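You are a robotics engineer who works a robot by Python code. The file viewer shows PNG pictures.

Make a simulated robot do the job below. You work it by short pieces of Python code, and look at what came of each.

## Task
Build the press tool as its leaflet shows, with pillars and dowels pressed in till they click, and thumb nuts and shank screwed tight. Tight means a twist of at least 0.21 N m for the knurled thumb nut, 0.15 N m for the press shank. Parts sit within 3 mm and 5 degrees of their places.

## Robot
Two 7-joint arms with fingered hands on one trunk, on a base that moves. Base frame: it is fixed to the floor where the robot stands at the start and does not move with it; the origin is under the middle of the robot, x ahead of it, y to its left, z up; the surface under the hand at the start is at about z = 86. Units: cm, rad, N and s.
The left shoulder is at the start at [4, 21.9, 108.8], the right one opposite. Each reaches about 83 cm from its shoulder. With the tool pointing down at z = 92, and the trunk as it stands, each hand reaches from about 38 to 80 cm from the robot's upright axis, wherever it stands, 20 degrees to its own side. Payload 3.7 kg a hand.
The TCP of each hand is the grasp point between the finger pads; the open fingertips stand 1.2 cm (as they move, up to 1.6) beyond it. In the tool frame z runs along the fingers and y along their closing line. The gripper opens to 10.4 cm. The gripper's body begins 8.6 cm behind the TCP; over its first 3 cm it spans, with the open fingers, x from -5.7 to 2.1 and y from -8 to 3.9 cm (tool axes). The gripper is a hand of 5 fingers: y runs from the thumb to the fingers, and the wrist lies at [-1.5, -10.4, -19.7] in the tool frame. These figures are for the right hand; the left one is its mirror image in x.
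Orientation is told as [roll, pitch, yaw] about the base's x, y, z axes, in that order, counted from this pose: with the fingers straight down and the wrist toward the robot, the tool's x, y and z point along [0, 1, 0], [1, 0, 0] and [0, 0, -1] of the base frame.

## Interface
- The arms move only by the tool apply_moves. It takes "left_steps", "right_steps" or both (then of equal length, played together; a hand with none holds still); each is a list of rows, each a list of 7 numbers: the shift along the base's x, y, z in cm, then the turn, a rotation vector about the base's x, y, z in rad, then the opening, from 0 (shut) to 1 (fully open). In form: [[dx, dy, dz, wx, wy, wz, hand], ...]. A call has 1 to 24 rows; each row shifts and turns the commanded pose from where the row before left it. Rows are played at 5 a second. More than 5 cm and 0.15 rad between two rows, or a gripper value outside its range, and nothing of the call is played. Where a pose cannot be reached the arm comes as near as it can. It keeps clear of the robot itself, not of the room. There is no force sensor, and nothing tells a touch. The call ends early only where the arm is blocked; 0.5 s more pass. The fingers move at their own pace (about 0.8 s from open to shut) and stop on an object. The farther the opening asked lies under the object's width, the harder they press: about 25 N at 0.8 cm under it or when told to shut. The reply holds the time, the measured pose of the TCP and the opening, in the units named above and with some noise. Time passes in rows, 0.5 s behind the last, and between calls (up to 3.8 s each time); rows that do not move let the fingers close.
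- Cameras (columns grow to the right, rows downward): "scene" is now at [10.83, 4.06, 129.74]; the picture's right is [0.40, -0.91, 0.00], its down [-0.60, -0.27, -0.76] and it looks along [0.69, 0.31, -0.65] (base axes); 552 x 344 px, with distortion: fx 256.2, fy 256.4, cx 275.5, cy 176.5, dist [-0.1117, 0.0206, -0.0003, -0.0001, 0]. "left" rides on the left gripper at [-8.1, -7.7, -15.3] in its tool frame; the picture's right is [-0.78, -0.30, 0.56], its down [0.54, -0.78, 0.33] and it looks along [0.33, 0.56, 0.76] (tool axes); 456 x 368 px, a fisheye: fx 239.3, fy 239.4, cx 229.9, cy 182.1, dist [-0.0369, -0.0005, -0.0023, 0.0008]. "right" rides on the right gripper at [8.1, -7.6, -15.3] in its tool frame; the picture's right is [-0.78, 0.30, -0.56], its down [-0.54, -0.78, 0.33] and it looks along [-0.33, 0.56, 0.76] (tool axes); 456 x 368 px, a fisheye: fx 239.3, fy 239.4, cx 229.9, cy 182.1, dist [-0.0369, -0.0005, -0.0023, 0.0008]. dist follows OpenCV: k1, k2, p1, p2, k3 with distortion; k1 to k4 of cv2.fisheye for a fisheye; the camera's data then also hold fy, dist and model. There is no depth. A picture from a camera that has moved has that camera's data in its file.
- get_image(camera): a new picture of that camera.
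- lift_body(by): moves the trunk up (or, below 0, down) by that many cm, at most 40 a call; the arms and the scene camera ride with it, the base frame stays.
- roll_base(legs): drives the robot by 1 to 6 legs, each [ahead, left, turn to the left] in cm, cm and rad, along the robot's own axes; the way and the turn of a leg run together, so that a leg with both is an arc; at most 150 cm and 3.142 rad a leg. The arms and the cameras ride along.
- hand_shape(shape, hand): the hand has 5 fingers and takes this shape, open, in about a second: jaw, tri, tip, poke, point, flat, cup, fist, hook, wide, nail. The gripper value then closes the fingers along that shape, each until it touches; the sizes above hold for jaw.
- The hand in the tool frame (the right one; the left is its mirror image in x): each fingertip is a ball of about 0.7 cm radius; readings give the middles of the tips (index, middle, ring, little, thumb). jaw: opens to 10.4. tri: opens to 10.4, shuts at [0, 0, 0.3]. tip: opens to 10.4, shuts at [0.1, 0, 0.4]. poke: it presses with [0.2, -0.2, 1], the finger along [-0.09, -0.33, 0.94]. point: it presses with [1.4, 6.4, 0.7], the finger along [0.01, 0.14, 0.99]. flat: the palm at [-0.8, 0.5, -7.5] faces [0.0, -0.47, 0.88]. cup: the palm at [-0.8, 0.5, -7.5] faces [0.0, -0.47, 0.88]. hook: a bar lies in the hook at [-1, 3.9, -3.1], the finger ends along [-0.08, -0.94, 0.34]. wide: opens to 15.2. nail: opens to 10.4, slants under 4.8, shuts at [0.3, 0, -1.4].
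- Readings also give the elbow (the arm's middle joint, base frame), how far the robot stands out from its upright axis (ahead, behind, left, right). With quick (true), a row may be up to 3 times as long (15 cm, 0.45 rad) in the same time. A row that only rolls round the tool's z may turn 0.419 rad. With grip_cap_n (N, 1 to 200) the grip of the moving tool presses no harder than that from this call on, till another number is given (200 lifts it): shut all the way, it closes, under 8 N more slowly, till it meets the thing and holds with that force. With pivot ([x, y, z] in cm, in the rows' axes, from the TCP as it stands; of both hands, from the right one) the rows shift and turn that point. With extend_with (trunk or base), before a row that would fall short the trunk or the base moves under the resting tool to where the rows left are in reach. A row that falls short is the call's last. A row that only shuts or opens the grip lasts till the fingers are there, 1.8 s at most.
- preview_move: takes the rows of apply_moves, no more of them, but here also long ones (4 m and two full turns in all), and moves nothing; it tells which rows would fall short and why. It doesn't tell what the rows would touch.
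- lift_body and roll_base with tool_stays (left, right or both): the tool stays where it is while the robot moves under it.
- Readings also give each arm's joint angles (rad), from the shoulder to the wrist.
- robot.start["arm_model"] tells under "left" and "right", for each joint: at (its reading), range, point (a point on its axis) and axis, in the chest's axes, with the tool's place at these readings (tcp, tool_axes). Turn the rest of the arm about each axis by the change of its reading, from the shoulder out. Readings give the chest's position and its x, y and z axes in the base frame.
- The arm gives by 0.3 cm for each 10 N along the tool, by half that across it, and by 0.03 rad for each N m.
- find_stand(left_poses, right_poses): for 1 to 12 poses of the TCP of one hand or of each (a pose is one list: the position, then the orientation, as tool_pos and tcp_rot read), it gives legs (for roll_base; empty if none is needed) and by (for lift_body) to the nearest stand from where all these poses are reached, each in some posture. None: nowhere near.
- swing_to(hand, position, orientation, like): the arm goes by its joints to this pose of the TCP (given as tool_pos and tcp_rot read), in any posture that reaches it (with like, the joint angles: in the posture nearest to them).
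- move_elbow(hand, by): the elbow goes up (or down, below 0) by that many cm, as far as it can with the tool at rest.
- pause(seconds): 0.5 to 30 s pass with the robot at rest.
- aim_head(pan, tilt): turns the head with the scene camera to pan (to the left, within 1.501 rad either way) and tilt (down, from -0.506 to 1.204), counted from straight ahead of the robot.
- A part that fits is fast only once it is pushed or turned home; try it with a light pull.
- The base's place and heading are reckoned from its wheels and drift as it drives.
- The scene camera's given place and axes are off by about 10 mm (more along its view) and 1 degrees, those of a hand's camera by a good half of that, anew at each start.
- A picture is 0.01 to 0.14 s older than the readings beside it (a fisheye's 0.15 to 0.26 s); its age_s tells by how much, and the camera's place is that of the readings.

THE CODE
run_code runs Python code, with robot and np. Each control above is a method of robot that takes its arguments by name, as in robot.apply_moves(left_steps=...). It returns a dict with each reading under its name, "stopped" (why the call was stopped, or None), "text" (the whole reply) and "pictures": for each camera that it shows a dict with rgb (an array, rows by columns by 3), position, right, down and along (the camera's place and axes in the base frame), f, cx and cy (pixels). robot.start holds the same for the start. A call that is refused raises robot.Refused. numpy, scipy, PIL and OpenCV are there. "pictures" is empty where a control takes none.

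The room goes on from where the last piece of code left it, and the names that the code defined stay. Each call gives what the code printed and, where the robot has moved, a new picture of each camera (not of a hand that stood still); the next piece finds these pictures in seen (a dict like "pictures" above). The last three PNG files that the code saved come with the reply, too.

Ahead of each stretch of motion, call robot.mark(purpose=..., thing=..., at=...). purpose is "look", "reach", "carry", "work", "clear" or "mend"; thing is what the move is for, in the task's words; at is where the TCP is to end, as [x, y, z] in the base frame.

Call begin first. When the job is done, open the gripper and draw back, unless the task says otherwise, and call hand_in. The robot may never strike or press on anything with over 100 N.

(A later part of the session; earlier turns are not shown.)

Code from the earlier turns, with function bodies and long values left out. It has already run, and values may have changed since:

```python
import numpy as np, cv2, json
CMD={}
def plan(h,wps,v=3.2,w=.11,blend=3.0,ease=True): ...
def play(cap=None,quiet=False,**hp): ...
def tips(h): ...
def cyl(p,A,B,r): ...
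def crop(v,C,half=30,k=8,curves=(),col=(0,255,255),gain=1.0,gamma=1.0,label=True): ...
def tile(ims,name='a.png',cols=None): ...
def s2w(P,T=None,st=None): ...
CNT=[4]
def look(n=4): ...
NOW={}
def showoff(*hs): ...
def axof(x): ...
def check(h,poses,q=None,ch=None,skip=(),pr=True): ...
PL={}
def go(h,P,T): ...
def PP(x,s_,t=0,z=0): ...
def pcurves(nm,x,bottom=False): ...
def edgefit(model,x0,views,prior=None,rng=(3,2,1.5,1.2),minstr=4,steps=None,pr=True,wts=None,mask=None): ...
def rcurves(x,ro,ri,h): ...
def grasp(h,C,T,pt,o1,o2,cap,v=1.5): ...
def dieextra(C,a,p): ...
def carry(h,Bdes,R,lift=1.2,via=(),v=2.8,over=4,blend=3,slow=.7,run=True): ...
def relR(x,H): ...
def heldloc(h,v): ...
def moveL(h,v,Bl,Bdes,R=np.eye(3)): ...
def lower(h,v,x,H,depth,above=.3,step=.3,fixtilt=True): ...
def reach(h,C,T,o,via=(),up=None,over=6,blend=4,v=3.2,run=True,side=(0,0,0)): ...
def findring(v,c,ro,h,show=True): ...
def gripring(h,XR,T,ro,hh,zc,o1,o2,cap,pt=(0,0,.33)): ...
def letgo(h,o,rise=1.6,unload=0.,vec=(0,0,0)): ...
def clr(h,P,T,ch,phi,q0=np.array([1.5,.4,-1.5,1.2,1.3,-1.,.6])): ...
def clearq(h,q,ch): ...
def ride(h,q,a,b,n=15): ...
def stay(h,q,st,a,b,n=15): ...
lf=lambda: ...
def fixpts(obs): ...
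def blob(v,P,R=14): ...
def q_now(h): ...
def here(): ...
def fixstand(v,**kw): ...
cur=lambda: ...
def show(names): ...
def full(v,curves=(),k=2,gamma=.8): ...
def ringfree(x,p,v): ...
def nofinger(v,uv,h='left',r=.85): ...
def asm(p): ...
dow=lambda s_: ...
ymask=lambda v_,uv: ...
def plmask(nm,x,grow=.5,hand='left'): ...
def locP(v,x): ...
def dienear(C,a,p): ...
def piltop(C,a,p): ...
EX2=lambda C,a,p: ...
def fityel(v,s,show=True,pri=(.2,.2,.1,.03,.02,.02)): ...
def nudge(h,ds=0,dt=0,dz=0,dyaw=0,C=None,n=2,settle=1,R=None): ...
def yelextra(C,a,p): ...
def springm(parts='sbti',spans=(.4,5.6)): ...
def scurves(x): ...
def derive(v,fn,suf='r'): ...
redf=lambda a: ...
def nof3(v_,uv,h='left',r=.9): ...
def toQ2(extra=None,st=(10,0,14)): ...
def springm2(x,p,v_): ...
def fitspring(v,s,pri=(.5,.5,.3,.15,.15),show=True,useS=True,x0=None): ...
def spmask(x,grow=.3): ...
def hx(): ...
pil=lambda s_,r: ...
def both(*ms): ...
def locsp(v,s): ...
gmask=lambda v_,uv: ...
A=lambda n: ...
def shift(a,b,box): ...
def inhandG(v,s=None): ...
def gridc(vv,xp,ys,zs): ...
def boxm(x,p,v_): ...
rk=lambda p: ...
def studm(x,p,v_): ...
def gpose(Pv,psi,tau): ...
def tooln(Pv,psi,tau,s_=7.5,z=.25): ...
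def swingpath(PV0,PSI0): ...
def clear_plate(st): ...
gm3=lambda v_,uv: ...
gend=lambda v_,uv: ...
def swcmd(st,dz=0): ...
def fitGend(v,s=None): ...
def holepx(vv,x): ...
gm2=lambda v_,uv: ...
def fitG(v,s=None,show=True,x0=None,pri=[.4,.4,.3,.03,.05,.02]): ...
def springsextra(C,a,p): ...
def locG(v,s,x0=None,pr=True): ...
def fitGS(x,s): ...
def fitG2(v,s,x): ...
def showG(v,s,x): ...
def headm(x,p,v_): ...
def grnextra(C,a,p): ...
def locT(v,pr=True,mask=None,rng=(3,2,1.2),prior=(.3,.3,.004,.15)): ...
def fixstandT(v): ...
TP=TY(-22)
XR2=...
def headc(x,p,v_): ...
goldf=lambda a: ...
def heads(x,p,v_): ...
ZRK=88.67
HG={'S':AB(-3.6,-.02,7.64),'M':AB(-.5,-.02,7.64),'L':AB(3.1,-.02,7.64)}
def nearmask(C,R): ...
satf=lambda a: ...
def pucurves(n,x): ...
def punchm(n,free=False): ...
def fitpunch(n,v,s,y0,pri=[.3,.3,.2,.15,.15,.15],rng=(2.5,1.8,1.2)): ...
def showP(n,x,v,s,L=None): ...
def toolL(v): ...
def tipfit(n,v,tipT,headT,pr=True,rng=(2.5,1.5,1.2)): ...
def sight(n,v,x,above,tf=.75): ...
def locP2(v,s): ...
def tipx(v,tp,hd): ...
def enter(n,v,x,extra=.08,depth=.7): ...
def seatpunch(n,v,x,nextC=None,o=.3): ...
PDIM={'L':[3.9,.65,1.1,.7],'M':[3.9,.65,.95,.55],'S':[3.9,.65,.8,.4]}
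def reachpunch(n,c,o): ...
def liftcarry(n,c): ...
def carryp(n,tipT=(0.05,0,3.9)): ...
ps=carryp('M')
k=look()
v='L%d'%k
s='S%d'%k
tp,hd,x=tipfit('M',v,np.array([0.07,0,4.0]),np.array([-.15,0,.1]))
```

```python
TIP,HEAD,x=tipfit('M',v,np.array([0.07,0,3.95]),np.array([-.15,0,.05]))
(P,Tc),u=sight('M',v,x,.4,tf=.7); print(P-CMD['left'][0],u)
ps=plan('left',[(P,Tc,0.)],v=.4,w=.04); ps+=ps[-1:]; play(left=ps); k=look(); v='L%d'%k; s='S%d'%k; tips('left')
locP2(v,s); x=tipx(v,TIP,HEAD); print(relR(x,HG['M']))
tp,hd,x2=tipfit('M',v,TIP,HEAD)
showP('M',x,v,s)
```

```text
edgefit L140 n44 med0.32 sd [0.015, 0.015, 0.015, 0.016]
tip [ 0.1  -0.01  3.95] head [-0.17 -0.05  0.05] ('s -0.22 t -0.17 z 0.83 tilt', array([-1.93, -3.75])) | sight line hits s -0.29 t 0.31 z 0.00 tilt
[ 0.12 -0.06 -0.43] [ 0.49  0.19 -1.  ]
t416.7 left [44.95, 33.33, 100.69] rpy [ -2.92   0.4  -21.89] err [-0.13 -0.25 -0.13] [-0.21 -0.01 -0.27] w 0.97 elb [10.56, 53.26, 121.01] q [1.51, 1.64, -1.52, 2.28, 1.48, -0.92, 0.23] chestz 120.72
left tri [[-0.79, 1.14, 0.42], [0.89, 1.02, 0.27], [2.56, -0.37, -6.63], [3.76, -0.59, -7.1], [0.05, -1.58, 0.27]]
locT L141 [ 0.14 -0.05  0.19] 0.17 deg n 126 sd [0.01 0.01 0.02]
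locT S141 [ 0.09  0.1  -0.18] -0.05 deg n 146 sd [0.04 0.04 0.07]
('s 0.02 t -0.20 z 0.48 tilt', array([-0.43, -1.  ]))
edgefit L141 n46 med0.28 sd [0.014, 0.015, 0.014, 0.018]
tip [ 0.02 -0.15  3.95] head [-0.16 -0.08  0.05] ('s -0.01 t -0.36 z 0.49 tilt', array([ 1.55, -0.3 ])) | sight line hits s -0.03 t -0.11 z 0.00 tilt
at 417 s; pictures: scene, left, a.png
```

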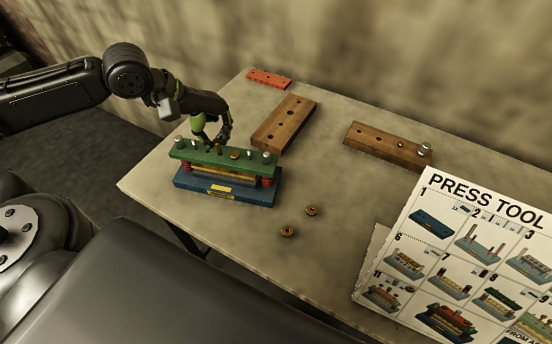

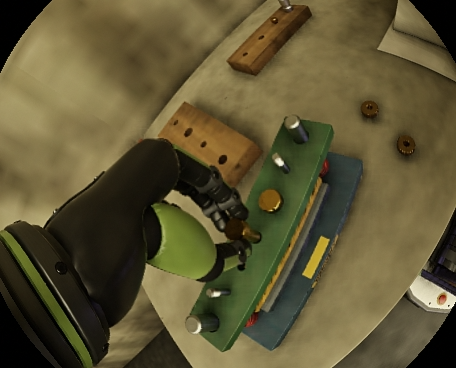

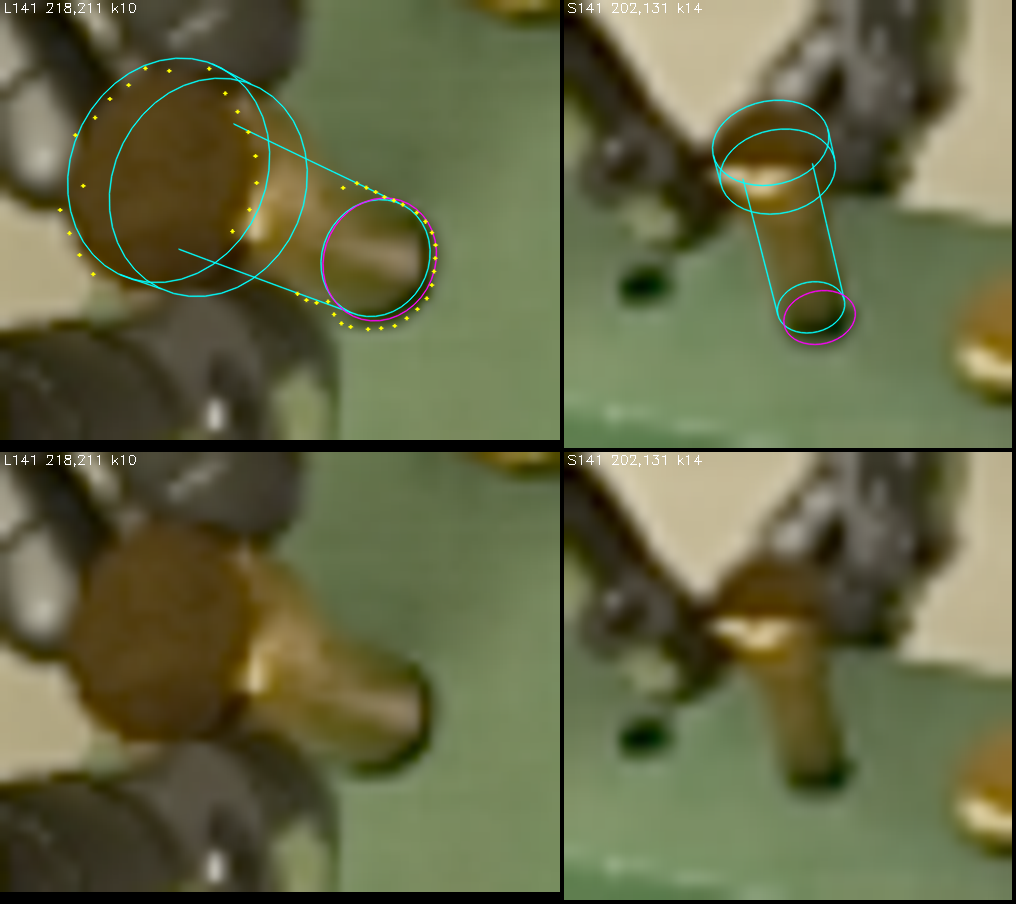

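```python
v,s=enter('M',v,tipx(v,TIP+[-.02,-.03,0],HEAD)); tips('left')
locP2(v,s); x=tipx(v,TIP,HEAD); print(relR(x,HG['M'])); showP('M',x,v,s)
```

```text
before ('s 0.01 t -0.24 z 0.48 tilt', array([ 0.09, -0.9 ])) hit s -0.01 t 0.01 z 0.00 tilt
give [-0.05 -0.01 -0.21] w 0.97
left tri [[-0.79, 1.14, 0.42], [0.89, 1.02, 0.27], [2.56, -0.37, -6.63], [3.76, -0.59, -7.1], [0.05, -1.58, 0.27]]
locT L142 [ 0.01 -0.04 -0.1 ] 0.01 deg n 124 sd [0.01 0.01 0.02]
locT S142 [ 0.08  0.1  -0.17] -0.10 deg n 147 sd [0.04 0.05 0.06]
('s 0.03 t 0.14 z -0.64 tilt', array([-0.6 , -1.13]))
at 418 s; pictures: scene, left, a.png
```

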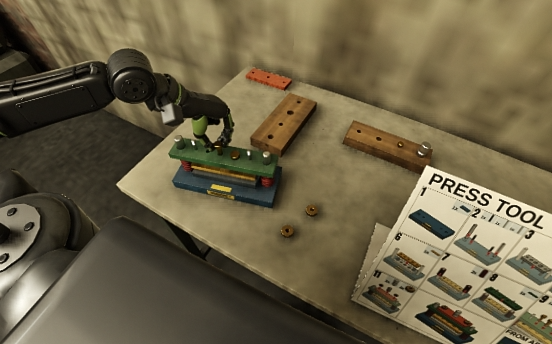

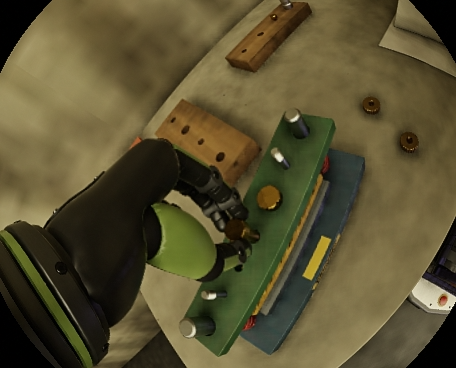

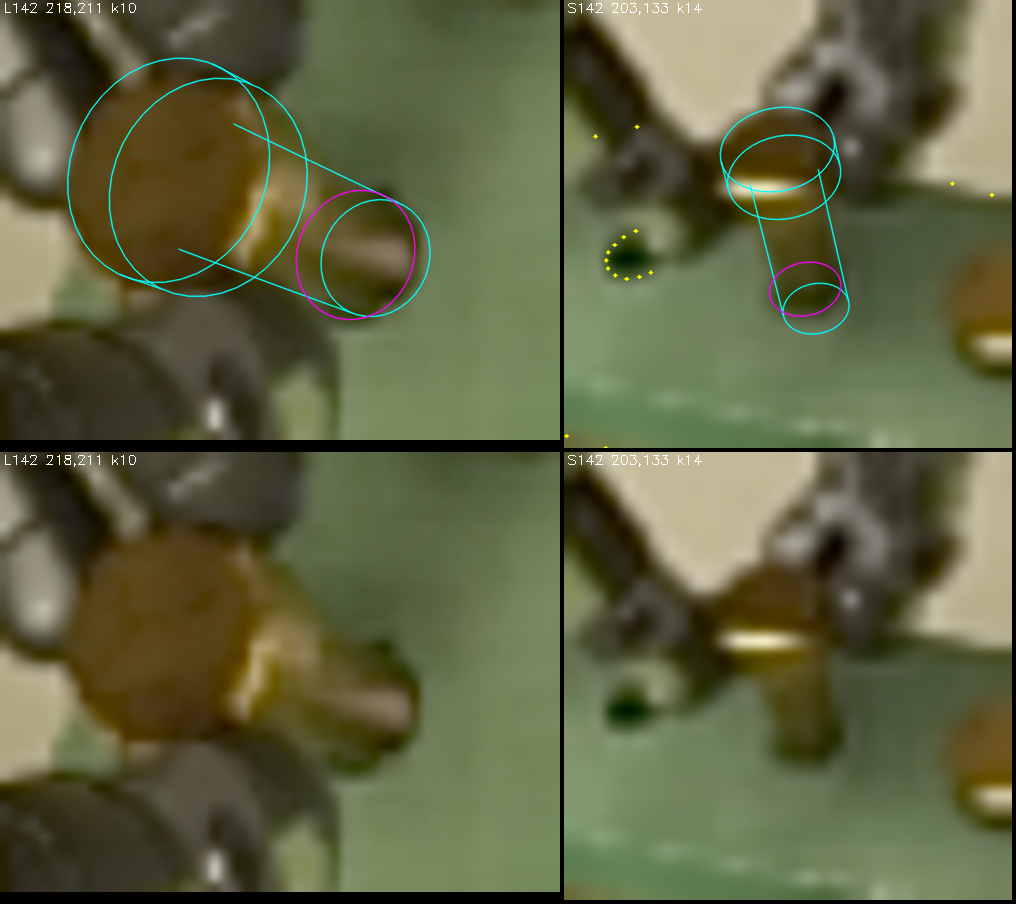

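```python
v,s=seatpunch('M',v,x,o=.25)
```

```text
down 1.89 give [0.1  0.18 0.06]
locT L143 [0.07 0.03 0.17] 0.11 deg n 143 sd [0.01 0.01 0.02]
locT S143 [ 0.08  0.09 -0.17] -0.04 deg n 152 sd [0.04 0.04 0.06]
at 422 s; pictures: scene, left, a.png
```

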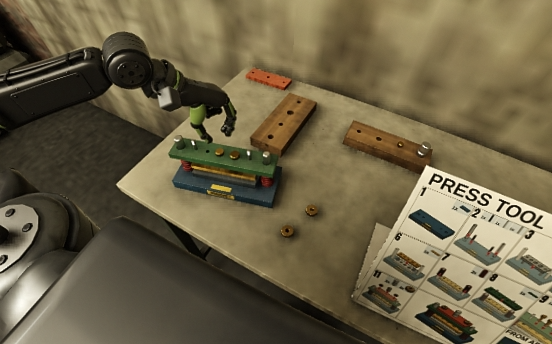

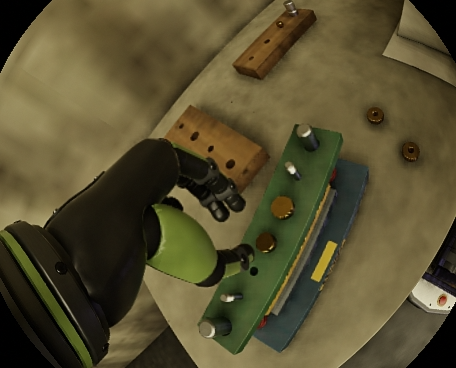

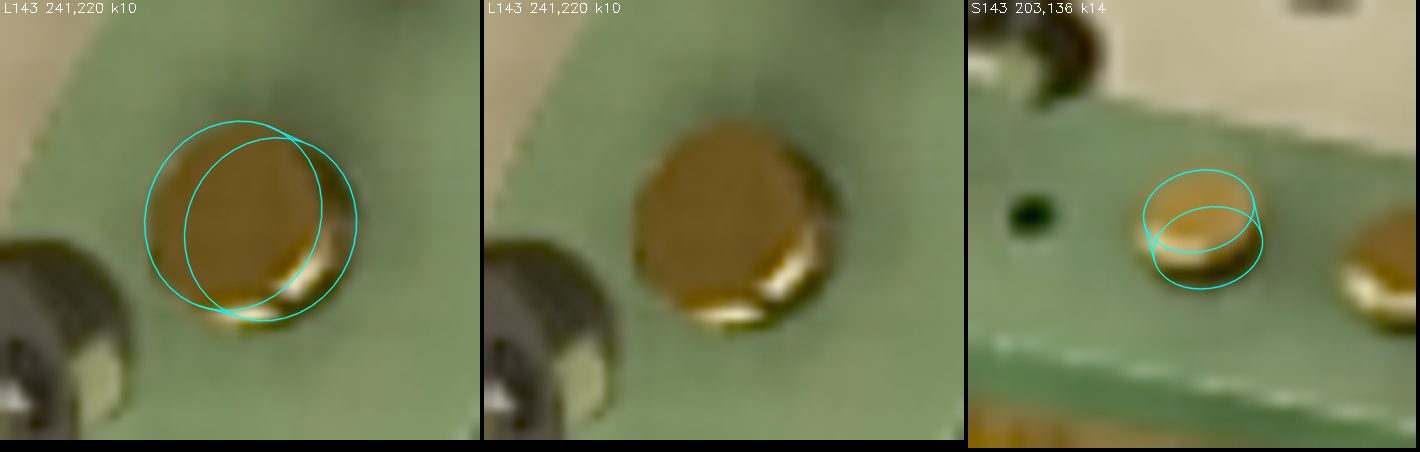

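```python
PDIM['M'][2]=.95
cc,y=reachpunch('S',PP(np.r_[XR2[:4],0,0],3),.28)
```

```text
left 20 rows; clear: leaf 8.9(cam,12) | margin 0.28 j4 | end q [ 1.42 -0.08 -1.51  0.68  1.18 -0.89  0.41] phi 83 elb [ 44.  19. 116.] miss 0.0
t426.8 left [77.36, -2.77, 93.91] rpy [  0.    -0.06 -21.31] err [ 0.09 -0.06  0.07] [-0.14 -0.06 -0.1 ] w 2.7 elb [44.48, 20.02, 116.6] q [1.42, -0.06, -1.54, 0.71, 1.18, -0.88, 0.44] chestz 120.83
left cam-derived [77.45 -2.68 93.6 ] [  0.1   -0.08 -21.29] minus cmd [ 0.18  0.04 -0.23] [-0.05 -0.12 -0.07]
edgefit L144 n31 med0.10 sd [0.013, 0.014, 0.023, 0.001, 0.001, 0.001]
rack [77.23  0.1  88.64] 0.9429125478624865
edgefit L144 n17 med0.23 sd [0.015, 0.015]
hole [77.28 -2.9  88.64] head [77.36 -2.85]
at 427 s; pictures: scene, left, a.png
```

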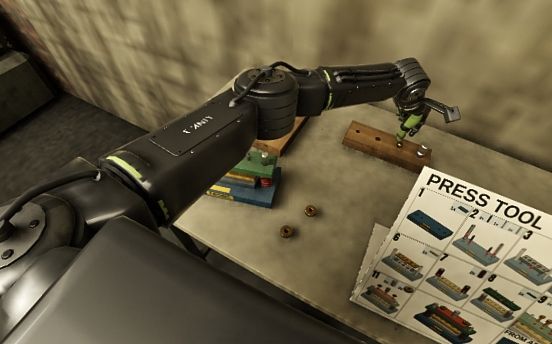

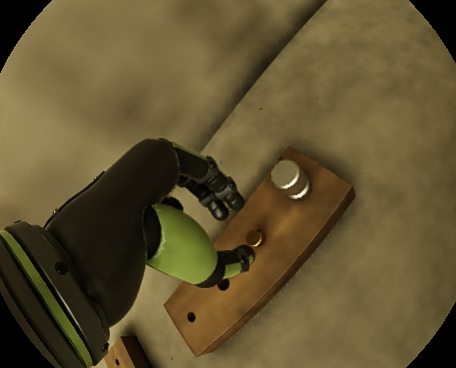

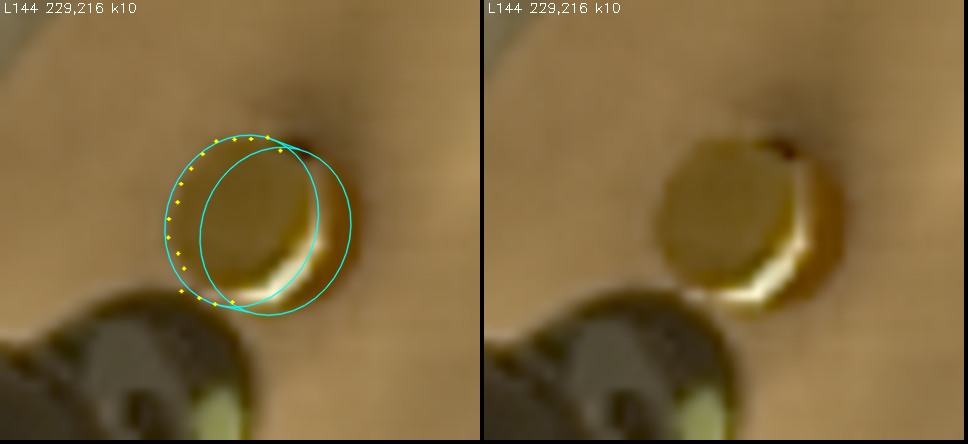

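```python
VSHANK=['L%d'%CNT[0]]
c=np.array([77.3,-2.9,ZRK+1.04]); robot.mark(purpose='reach',thing='small punch',at=[77.3,-2.9,90.1])
vs=grasp('left',c,TP,(0,0,.37),.27,.25,6); v=vs[0]; VSHANK.append(v)
Pw,Tw=s2w(*NOW['left']); top=np.array([c[0],c[1],ZRK+1.25]); print(Tw.T@(top-Pw))
tile([crop(v,top,(40,36),7,lambda p:cyl(p,top,top-[0,0,.65],.8),gamma=.55),crop(v,top,(40,36),7,gamma=.55)])
```

```text
t428.8 left [77.17, -2.7, 90.4] rpy [  0.     0.06 -21.37] err [-0.06 -0.23  0.09] [-0.03 -0.06 -0.07] w 0.67 elb [44.03, 19.36, 114.54] q [1.36, -0.08, -1.54, 0.66, 1.16, -0.83, 0.42] chestz 120.99
left tri [[-0.88, 1.1, 0.46], [0.86, 1.07, 0.61], [2.49, -0.72, -5.57], [3.58, -0.81, -6.24], [0.04, -1.45, 0.36]]
left cam-derived [77.3  -2.65 90.3 ] [  0.06  -0.02 -21.33] minus cmd [ 0.07 -0.18 -0.01] [-0.01 -0.16 -0.03]
[0.24 0.02 0.38]
at 429 s; pictures: scene, left, a.png
```

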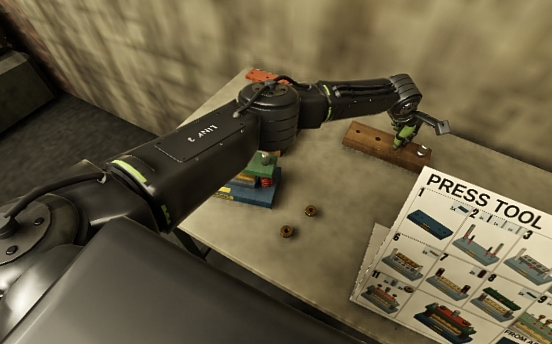

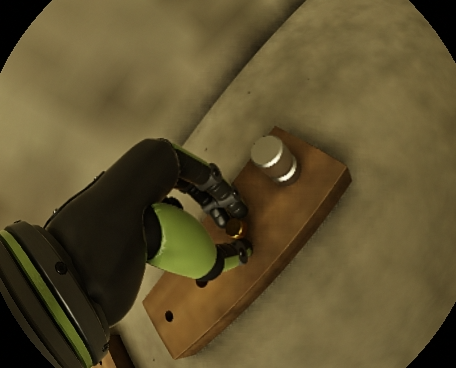

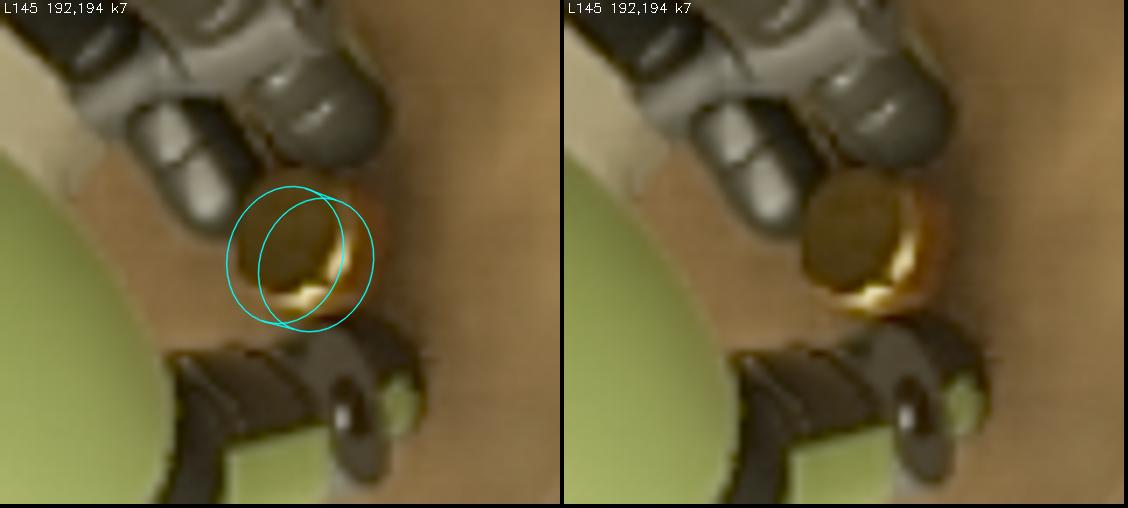

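```python
v=liftcarry('S',c); VSHANK.append(v); ps=carryp('S')
```

```text
w 0.67
left cam-derived [77.35 -2.63 94.5 ] [  0.12  -0.09 -21.37] minus cmd [ 0.12 -0.16 -0.11] [ 0.02 -0.25 -0.07]
left tri [[-0.87, 0.99, 0.46], [0.71, 0.93, 0.4], [2.5, -0.5, -6.5], [3.64, -0.49, -7.02], [-0.02, -1.36, 0.23]]
left 25 rows; clear: leaf 9.9(cam,5), studL 5.7(hand,24) | margin 0.25 j4 | end q [ 1.54  1.74 -1.55  2.26  1.51 -0.92  0.1 ] phi 91 elb [  8.  53. 121.] miss 0.0
at 431 s; pictures: scene, left, a.png
```

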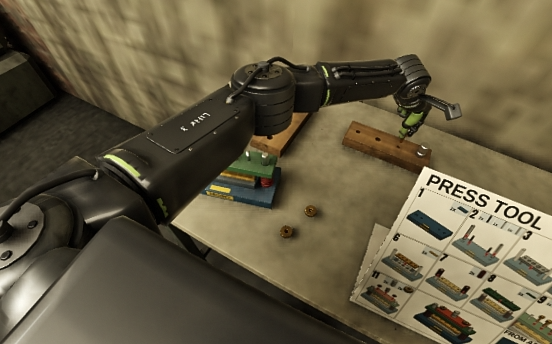

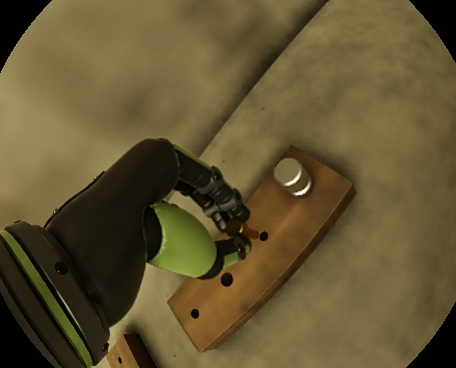

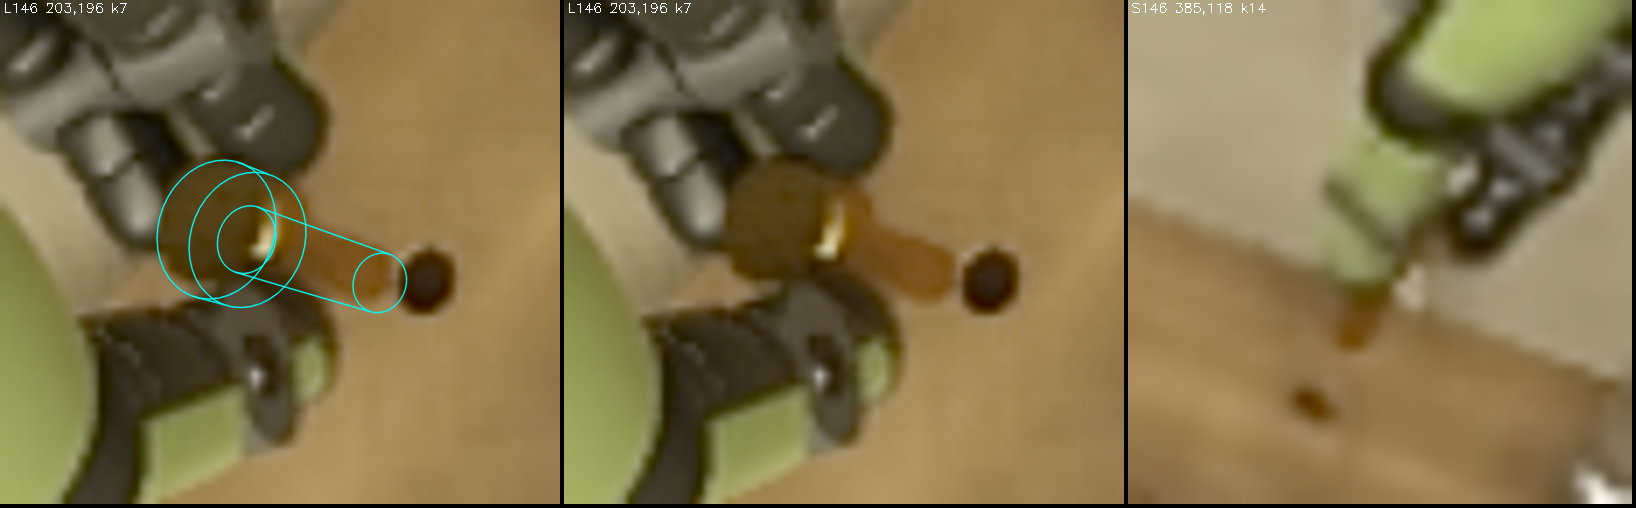

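```python
play(left=ps); k=look(); v='L%d'%k; s='S%d'%k; showoff('left'); tips('left')
GFREE=[]
locP2(v,s)
tp,hd,x=tipfit('S',v,np.array([0.0,0,3.95]),np.array([-.1,0,.05]))
showP('S',x,v,s)
```

```text
t437.3 left [44.05, 36.45, 101.15] rpy [ -0.23   0.23 -21.26] err [-0.   -0.14 -0.03] [-0.11  0.05  0.06] w 0.64 elb [8.08, 53.19, 120.47] q [1.53, 1.72, -1.51, 2.26, 1.52, -0.94, 0.13] chestz 120.26
left cam-derived [ 44.19  36.4  101.09] [ -0.23   0.15 -21.27] minus cmd [ 0.14 -0.19 -0.09] [-0.13 -0.02  0.04]
left tri [[-0.88, 1.04, 0.37], [0.87, 0.99, 0.35], [2.52, -0.38, -6.63], [3.68, -0.52, -7.09], [-0.01, -1.28, 0.3]]
locT L147 [ 0.16 -0.05  0.18] 0.05 deg n 117 sd [0.01 0.01 0.02]
locT S147 [ 0.07  0.1  -0.14] 0.00 deg n 136 sd [0.04 0.05 0.07]
edgefit L147 n42 med0.35 sd [0.017, 0.021, 0.013, 0.016]
tip [ 0.12 -0.07  3.95] head [-0.03  0.08  0.05] ('s -0.16 t -0.15 z 0.89 tilt', array([ 1.48, -2.7 ])) | sight line hits s -0.24 t 0.35 z 0.00 tilt
at 437 s; pictures: scene, left, a.png
```

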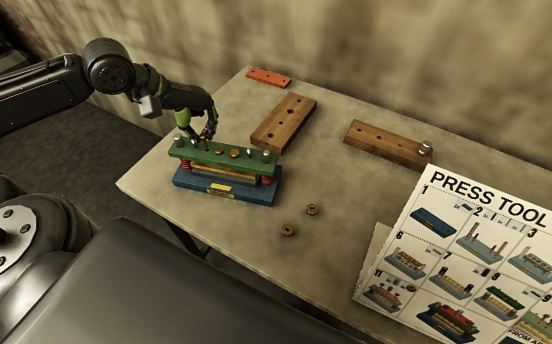

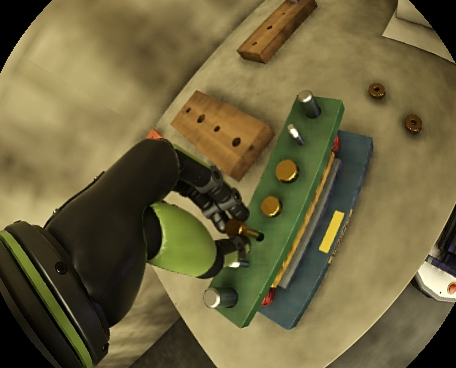

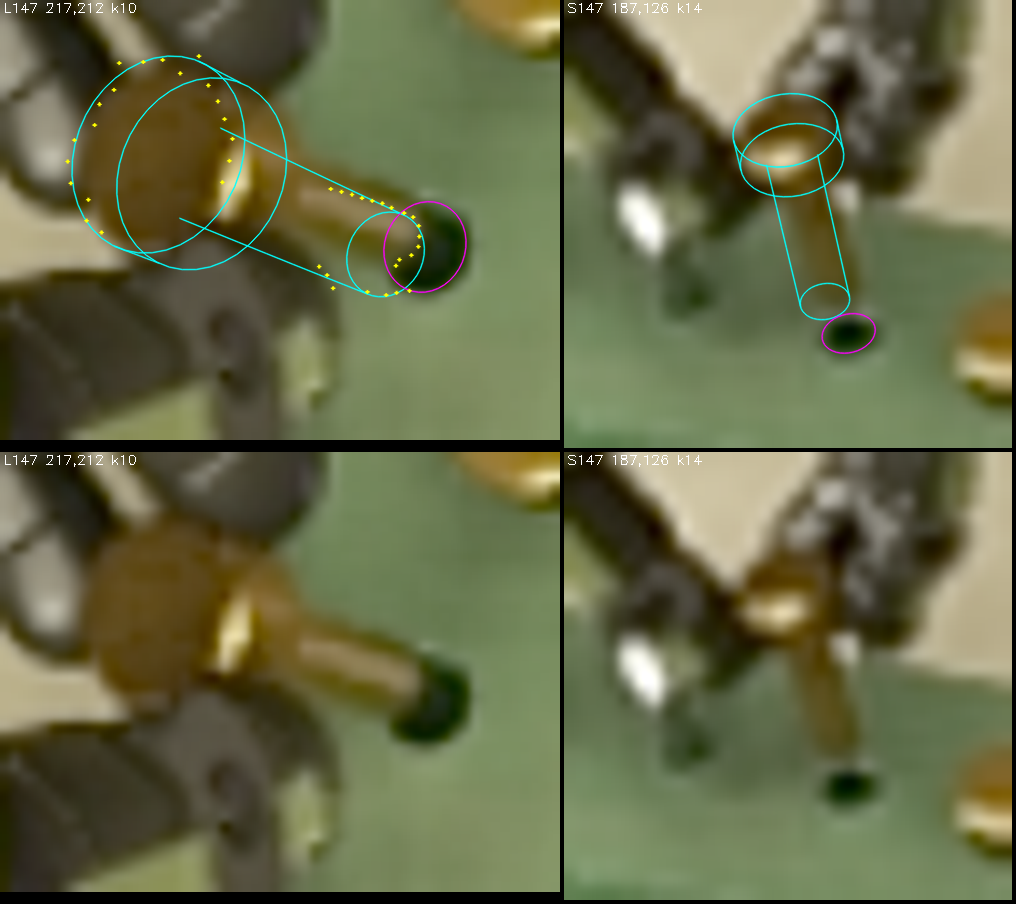

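```python
for zt in (3.8,3.95):
    tp,hd,x=tipfit('S',v,np.array([-0.1,0.12,zt]),np.array([-.03,0.05,zt-3.9]),rng=(1.2,1.,.8))
    m=punchm('S'); xs=np.r_[x[:3],x[:3]+axof(x)*3.9]
    z=edgefit(lambda y,p,v_:[c_+np.r_[y[0]*np.array(p['right'])+y[1]*np.array(p['down'])] for c_ in m(xs,p,v_)[:3]],[0,0],[s],prior=[.3,.3],rng=(1.5,1.2)); print(zt,'scene shift',z)
tp,hd,x=tipfit('S',v,np.array([-0.1,0.12,3.85]),np.array([-.03,0.05,-.05]),rng=(1.2,1.,.8))
showP('S',x,v,s)
tile([crop(v,x[:3]+[0,0,.5],(14,12),24,gamma=.5,gain=1.2)],'b.png')
```

```text
edgefit L147 n44 med0.25 sd [0.014, 0.013, 0.013, 0.018]
tip [-0.02  0.11  3.8 ] head [-0.09  0.02 -0.1 ] ('s 0.07 t -0.09 z 1.04 tilt', array([-1.47, -0.25])) | sight line hits s -0.01 t 0.50 z 0.00 tilt
edgefit S147 n27 med0.13 sd [0.022, 0.036]
3.8 scene shift [ 0.05 -0.05]
edgefit L147 n45 med0.22 sd [0.014, 0.013, 0.013, 0.017]
tip [0.03 0.17 3.95] head [-0.02  0.07  0.05] ('s 0.06 t -0.02 z 0.89 tilt', array([-1.35, -0.06])) | sight line hits s -0.01 t 0.49 z 0.00 tilt
edgefit S147 n27 med0.10 sd [0.022, 0.036]
3.95 scene shift [-0.   -0.09]
edgefit L147 n44 med0.23 sd [0.014, 0.014, 0.013, 0.018]
tip [-0.01  0.13  3.85] head [-0.07  0.03 -0.05] ('s 0.07 t -0.07 z 0.99 tilt', array([-1.45, -0.12])) | sight line hits s -0.01 t 0.50 z 0.00 tilt
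at 437 s; pictures: a.png, b.png
```

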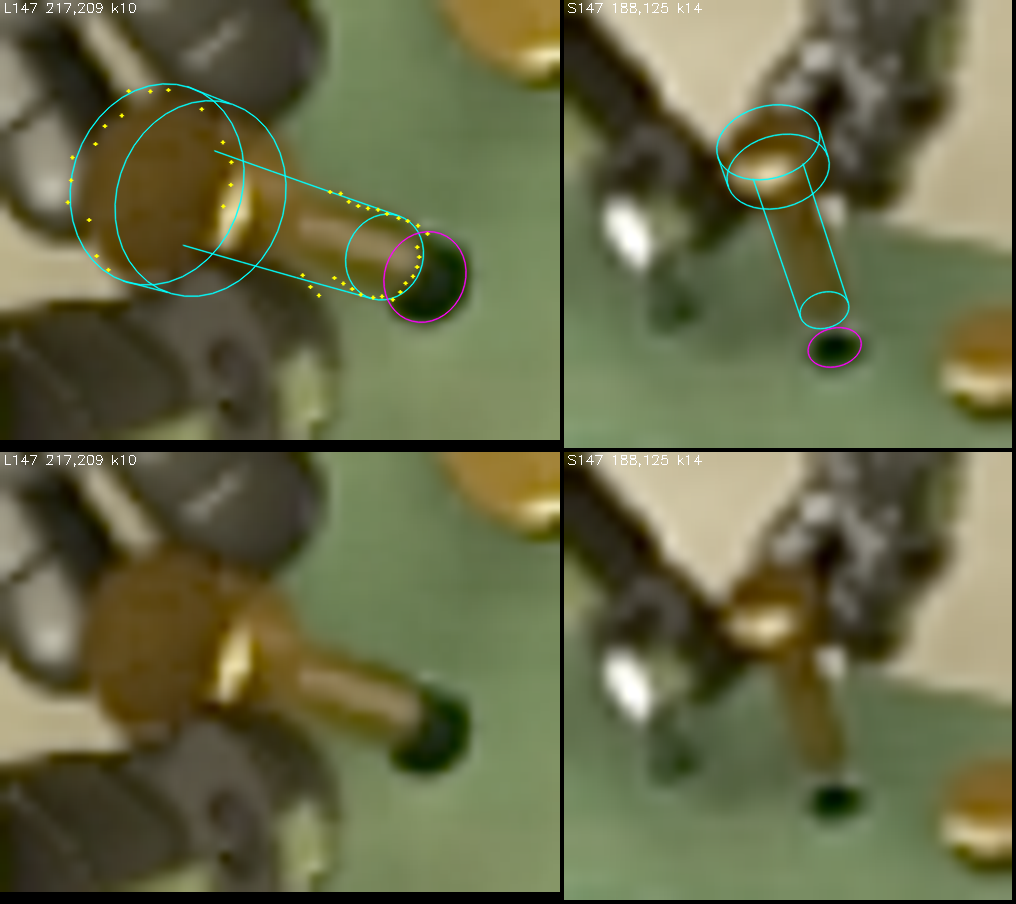

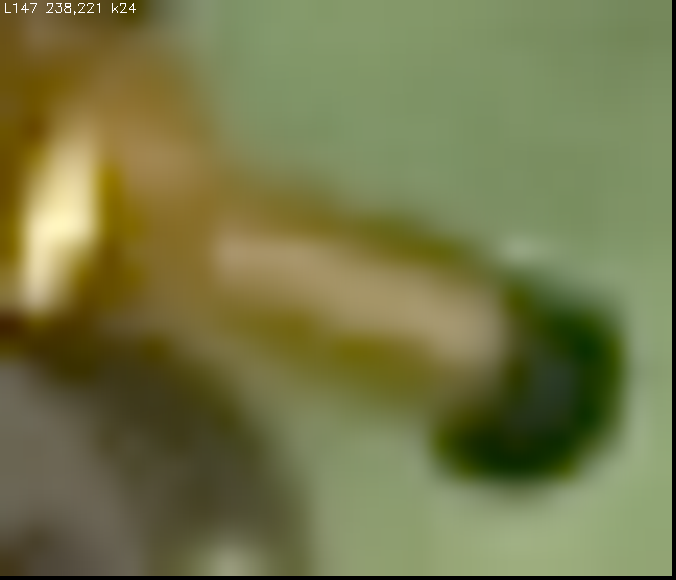

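```python
TIP,HEAD=tp.copy(),hd.copy()
(P,Tc),u=sight('S',v,x,.4,tf=.5); print(P-CMD['left'][0],u)
ps=plan('left',[(P,Tc,0.)],v=.4,w=.04); ps+=ps[-1:]; play(left=ps); k=look(); v='L%d'%k; s='S%d'%k; tips('left')
locP2(v,s); x=tipx(v,TIP,HEAD); print(relR(x,HG['S']))
tp,hd,x2=tipfit('S',v,TIP,HEAD,rng=(1.2,1,.8))
showP('S',x,v,s)
```

```text
[-0.11 -0.   -0.59] [ 0.51  0.23 -1.  ]
t438.2 left [43.99, 36.35, 100.54] rpy [ -0.34   0.92 -21.26] err [ 0.05 -0.23 -0.05] [0.11 0.01 0.06] w 0.64 elb [8.36, 53.41, 120.65] q [1.52, 1.71, -1.52, 2.26, 1.51, -0.94, 0.13] chestz 120.26
left tri [[-0.88, 1.04, 0.37], [0.87, 0.99, 0.35], [2.52, -0.38, -6.63], [3.68, -0.52, -7.09], [-0.01, -1.28, 0.3]]
locT L148 [ 0.13  0.17 -0.1 ] -0.18 deg n 119 sd [0.01 0.01 0.02]
locT S148 [ 0.08  0.12 -0.16] -0.01 deg n 136 sd [0.04 0.05 0.07]
('s 0.10 t -0.16 z 0.55 tilt', array([-0.79, -0.34]))
edgefit L148 n48 med0.29 sd [0.014, 0.015, 0.012, 0.016]
tip [0.01 0.13 3.85] head [-0.06  0.01 -0.05] ('s 0.08 t -0.15 z 0.55 tilt', array([-1.14, -0.43])) | sight line hits s 0.04 t 0.16 z 0.00 tilt
at 438 s; pictures: scene, left, a.png
```

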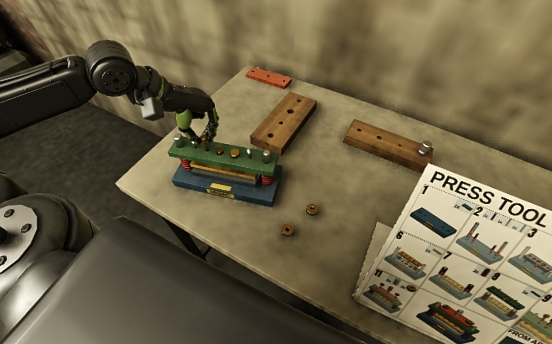

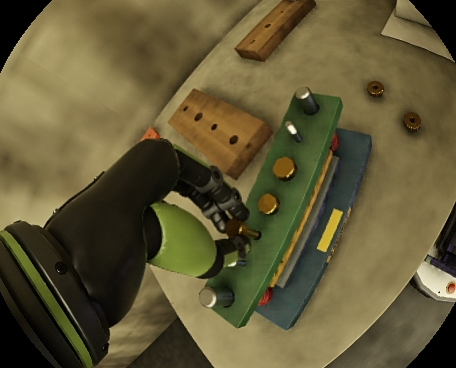

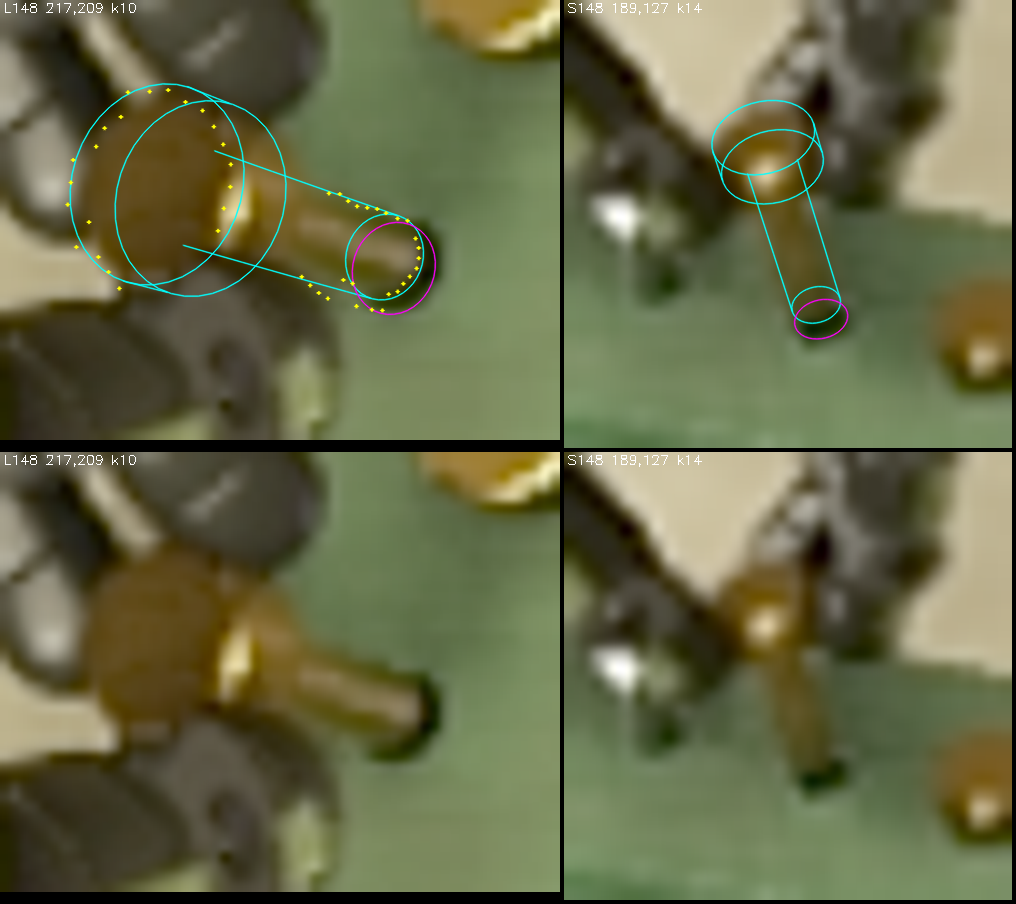

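```python
v,s=enter('S',v,tipx(v,TIP,HEAD),extra=.1); tips('left')
locP2(v,s); x=tipx(v,TIP,HEAD); print(relR(x,HG['S'])); showP('S',x,v,s)
```

```text
before ('s 0.10 t -0.16 z 0.55 tilt', array([-0.79, -0.34])) hit s 0.06 t 0.14 z 0.00 tilt
give [ 0.02 -0.05  0.02] w 0.65
left tri [[-0.88, 1.04, 0.37], [0.87, 0.99, 0.35], [2.52, -0.38, -6.63], [3.68, -0.52, -7.09], [-0.01, -1.28, 0.3]]
locT L149 [0.17 0.01 0.03] 0.13 deg n 122 sd [0.01 0.01 0.02]
locT S149 [ 0.06  0.09 -0.11] -0.08 deg n 136 sd [0.04 0.05 0.07]
('s -0.11 t 0.05 z -0.84 tilt', array([-0.82, -0.27]))
at 440 s; pictures: scene, left, a.png
```

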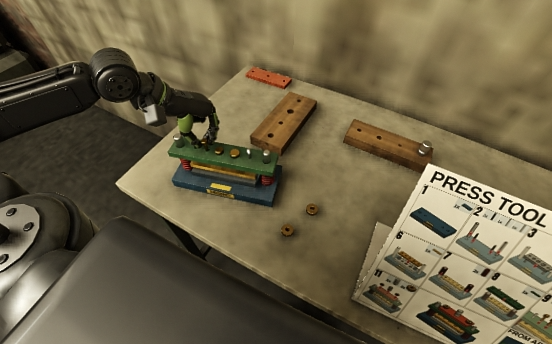

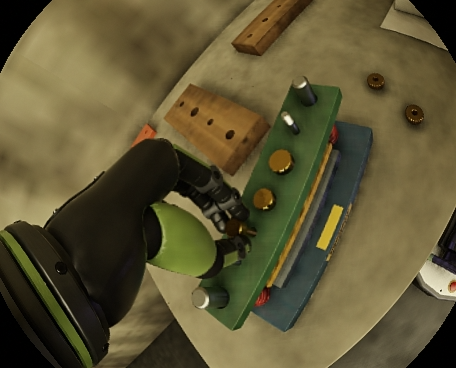

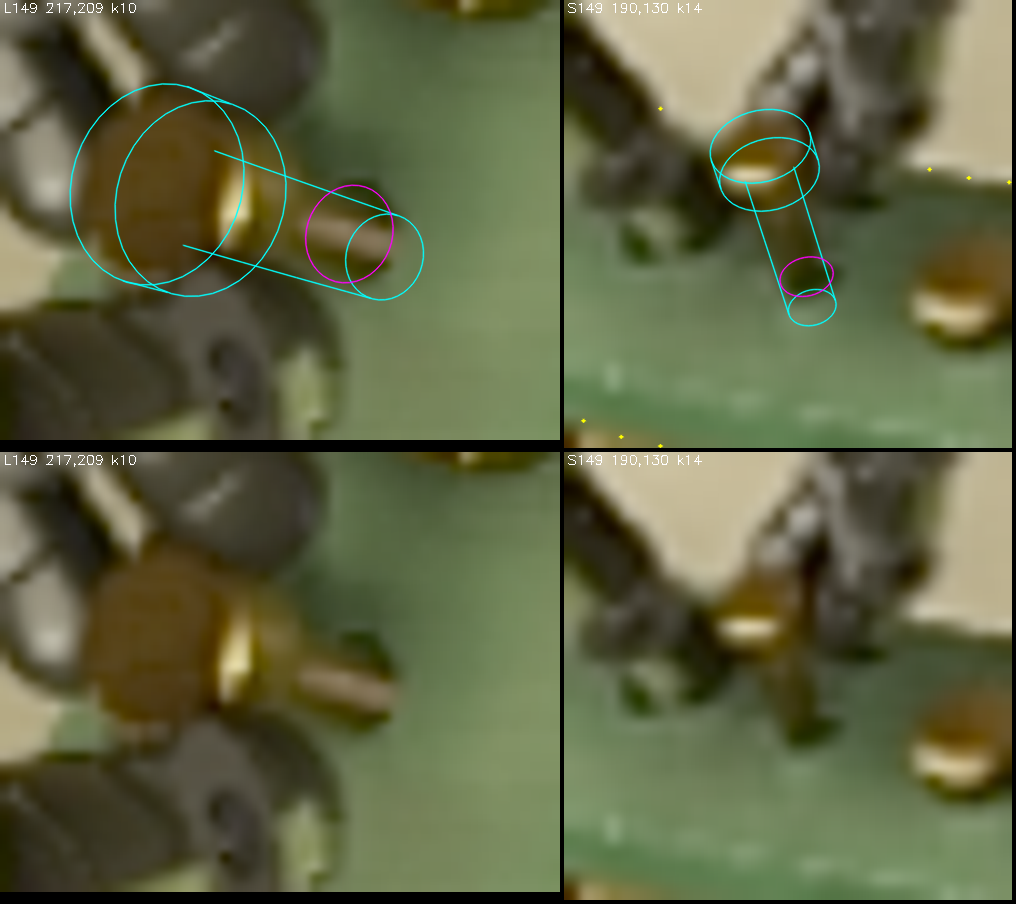

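```python
v,s=seatpunch('S',v,x,o=.22)
```

```text
down 1.59 give [-0.06 -0.09 -0.06]
locT L150 [ 0.2   0.12 -0.03] 0.04 deg n 126 sd [0.01 0.01 0.02]
locT S150 [ 0.06  0.07 -0.11] -0.03 deg n 139 sd [0.04 0.04 0.07]
at 444 s; pictures: scene, left, a.png
```

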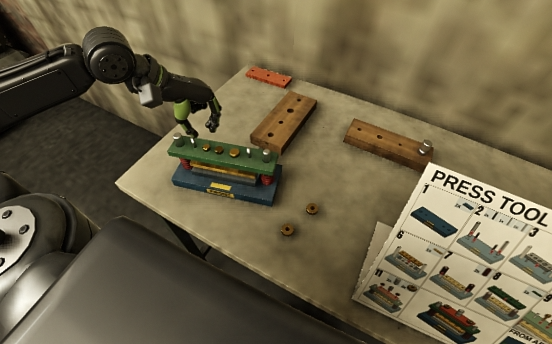

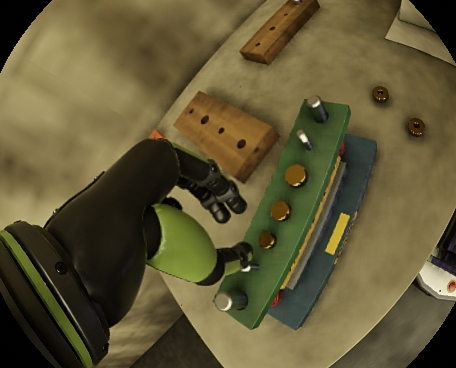

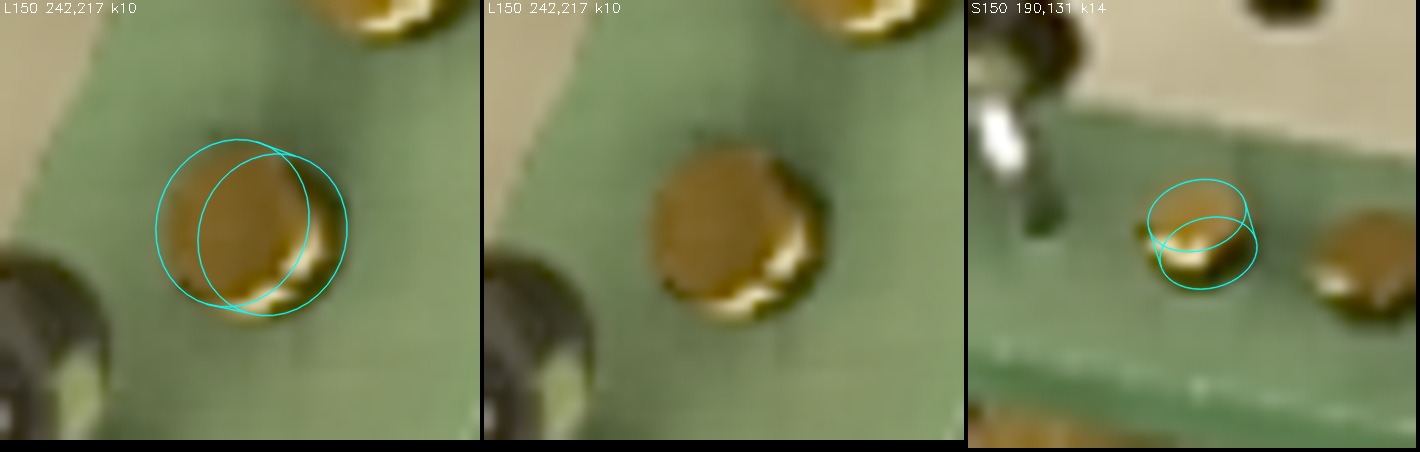

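```python
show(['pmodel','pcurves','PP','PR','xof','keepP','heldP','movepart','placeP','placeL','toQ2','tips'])
s='S%d'%CNT[0]
xr=np.r_[PL['red'][:4],0,0]
tile([crop(s,xr[:3],(40,26),14,lambda p:pcurves('red',xr)(p) if callable(pcurves('red',xr)) else pcurves('red',xr),gamma=.7),crop(s,xr[:3],(40,26),14,gamma=.7)],cols=1)
import os; print([f for f in os.listdir('.') if f.endswith('.png')])
```

```text
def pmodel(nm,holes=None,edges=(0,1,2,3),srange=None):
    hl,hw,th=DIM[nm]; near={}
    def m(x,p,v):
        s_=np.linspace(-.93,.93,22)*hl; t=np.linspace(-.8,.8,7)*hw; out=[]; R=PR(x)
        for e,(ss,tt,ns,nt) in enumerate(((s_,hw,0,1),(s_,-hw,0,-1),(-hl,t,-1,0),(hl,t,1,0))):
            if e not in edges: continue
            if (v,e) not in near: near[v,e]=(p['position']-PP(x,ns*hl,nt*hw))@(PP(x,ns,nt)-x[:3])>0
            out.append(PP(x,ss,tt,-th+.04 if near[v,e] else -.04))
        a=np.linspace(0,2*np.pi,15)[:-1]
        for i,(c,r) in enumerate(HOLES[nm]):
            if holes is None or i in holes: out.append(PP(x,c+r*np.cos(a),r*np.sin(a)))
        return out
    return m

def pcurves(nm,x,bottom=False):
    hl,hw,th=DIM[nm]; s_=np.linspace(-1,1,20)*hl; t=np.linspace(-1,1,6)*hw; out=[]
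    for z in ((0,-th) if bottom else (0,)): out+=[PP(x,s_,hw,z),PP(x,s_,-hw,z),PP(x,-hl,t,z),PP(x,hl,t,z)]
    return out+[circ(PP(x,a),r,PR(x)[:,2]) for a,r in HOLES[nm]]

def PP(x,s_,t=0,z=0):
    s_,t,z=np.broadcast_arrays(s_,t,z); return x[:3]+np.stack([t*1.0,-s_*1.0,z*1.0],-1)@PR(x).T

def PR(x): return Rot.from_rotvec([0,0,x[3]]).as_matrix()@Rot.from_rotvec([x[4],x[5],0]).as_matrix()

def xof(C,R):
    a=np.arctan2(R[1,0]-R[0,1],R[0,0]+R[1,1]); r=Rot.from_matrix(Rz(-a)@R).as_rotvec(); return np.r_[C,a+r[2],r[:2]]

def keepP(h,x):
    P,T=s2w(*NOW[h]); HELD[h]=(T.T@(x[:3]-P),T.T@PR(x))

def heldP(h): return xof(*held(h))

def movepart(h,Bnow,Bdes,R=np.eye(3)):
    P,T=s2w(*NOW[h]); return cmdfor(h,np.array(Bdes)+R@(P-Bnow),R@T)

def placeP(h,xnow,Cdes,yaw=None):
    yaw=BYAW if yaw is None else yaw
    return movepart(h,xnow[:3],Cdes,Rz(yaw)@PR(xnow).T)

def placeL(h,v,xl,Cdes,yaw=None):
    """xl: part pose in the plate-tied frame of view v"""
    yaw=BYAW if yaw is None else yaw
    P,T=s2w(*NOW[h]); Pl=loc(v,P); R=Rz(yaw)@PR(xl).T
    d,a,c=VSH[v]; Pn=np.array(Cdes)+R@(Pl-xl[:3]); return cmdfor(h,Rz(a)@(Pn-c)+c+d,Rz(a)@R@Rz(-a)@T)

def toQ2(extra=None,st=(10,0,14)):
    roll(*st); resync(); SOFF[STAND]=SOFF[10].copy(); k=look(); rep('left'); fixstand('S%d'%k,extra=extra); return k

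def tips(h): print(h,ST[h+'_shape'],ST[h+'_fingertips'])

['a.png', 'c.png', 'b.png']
at 444 s; pictures: a.png
```

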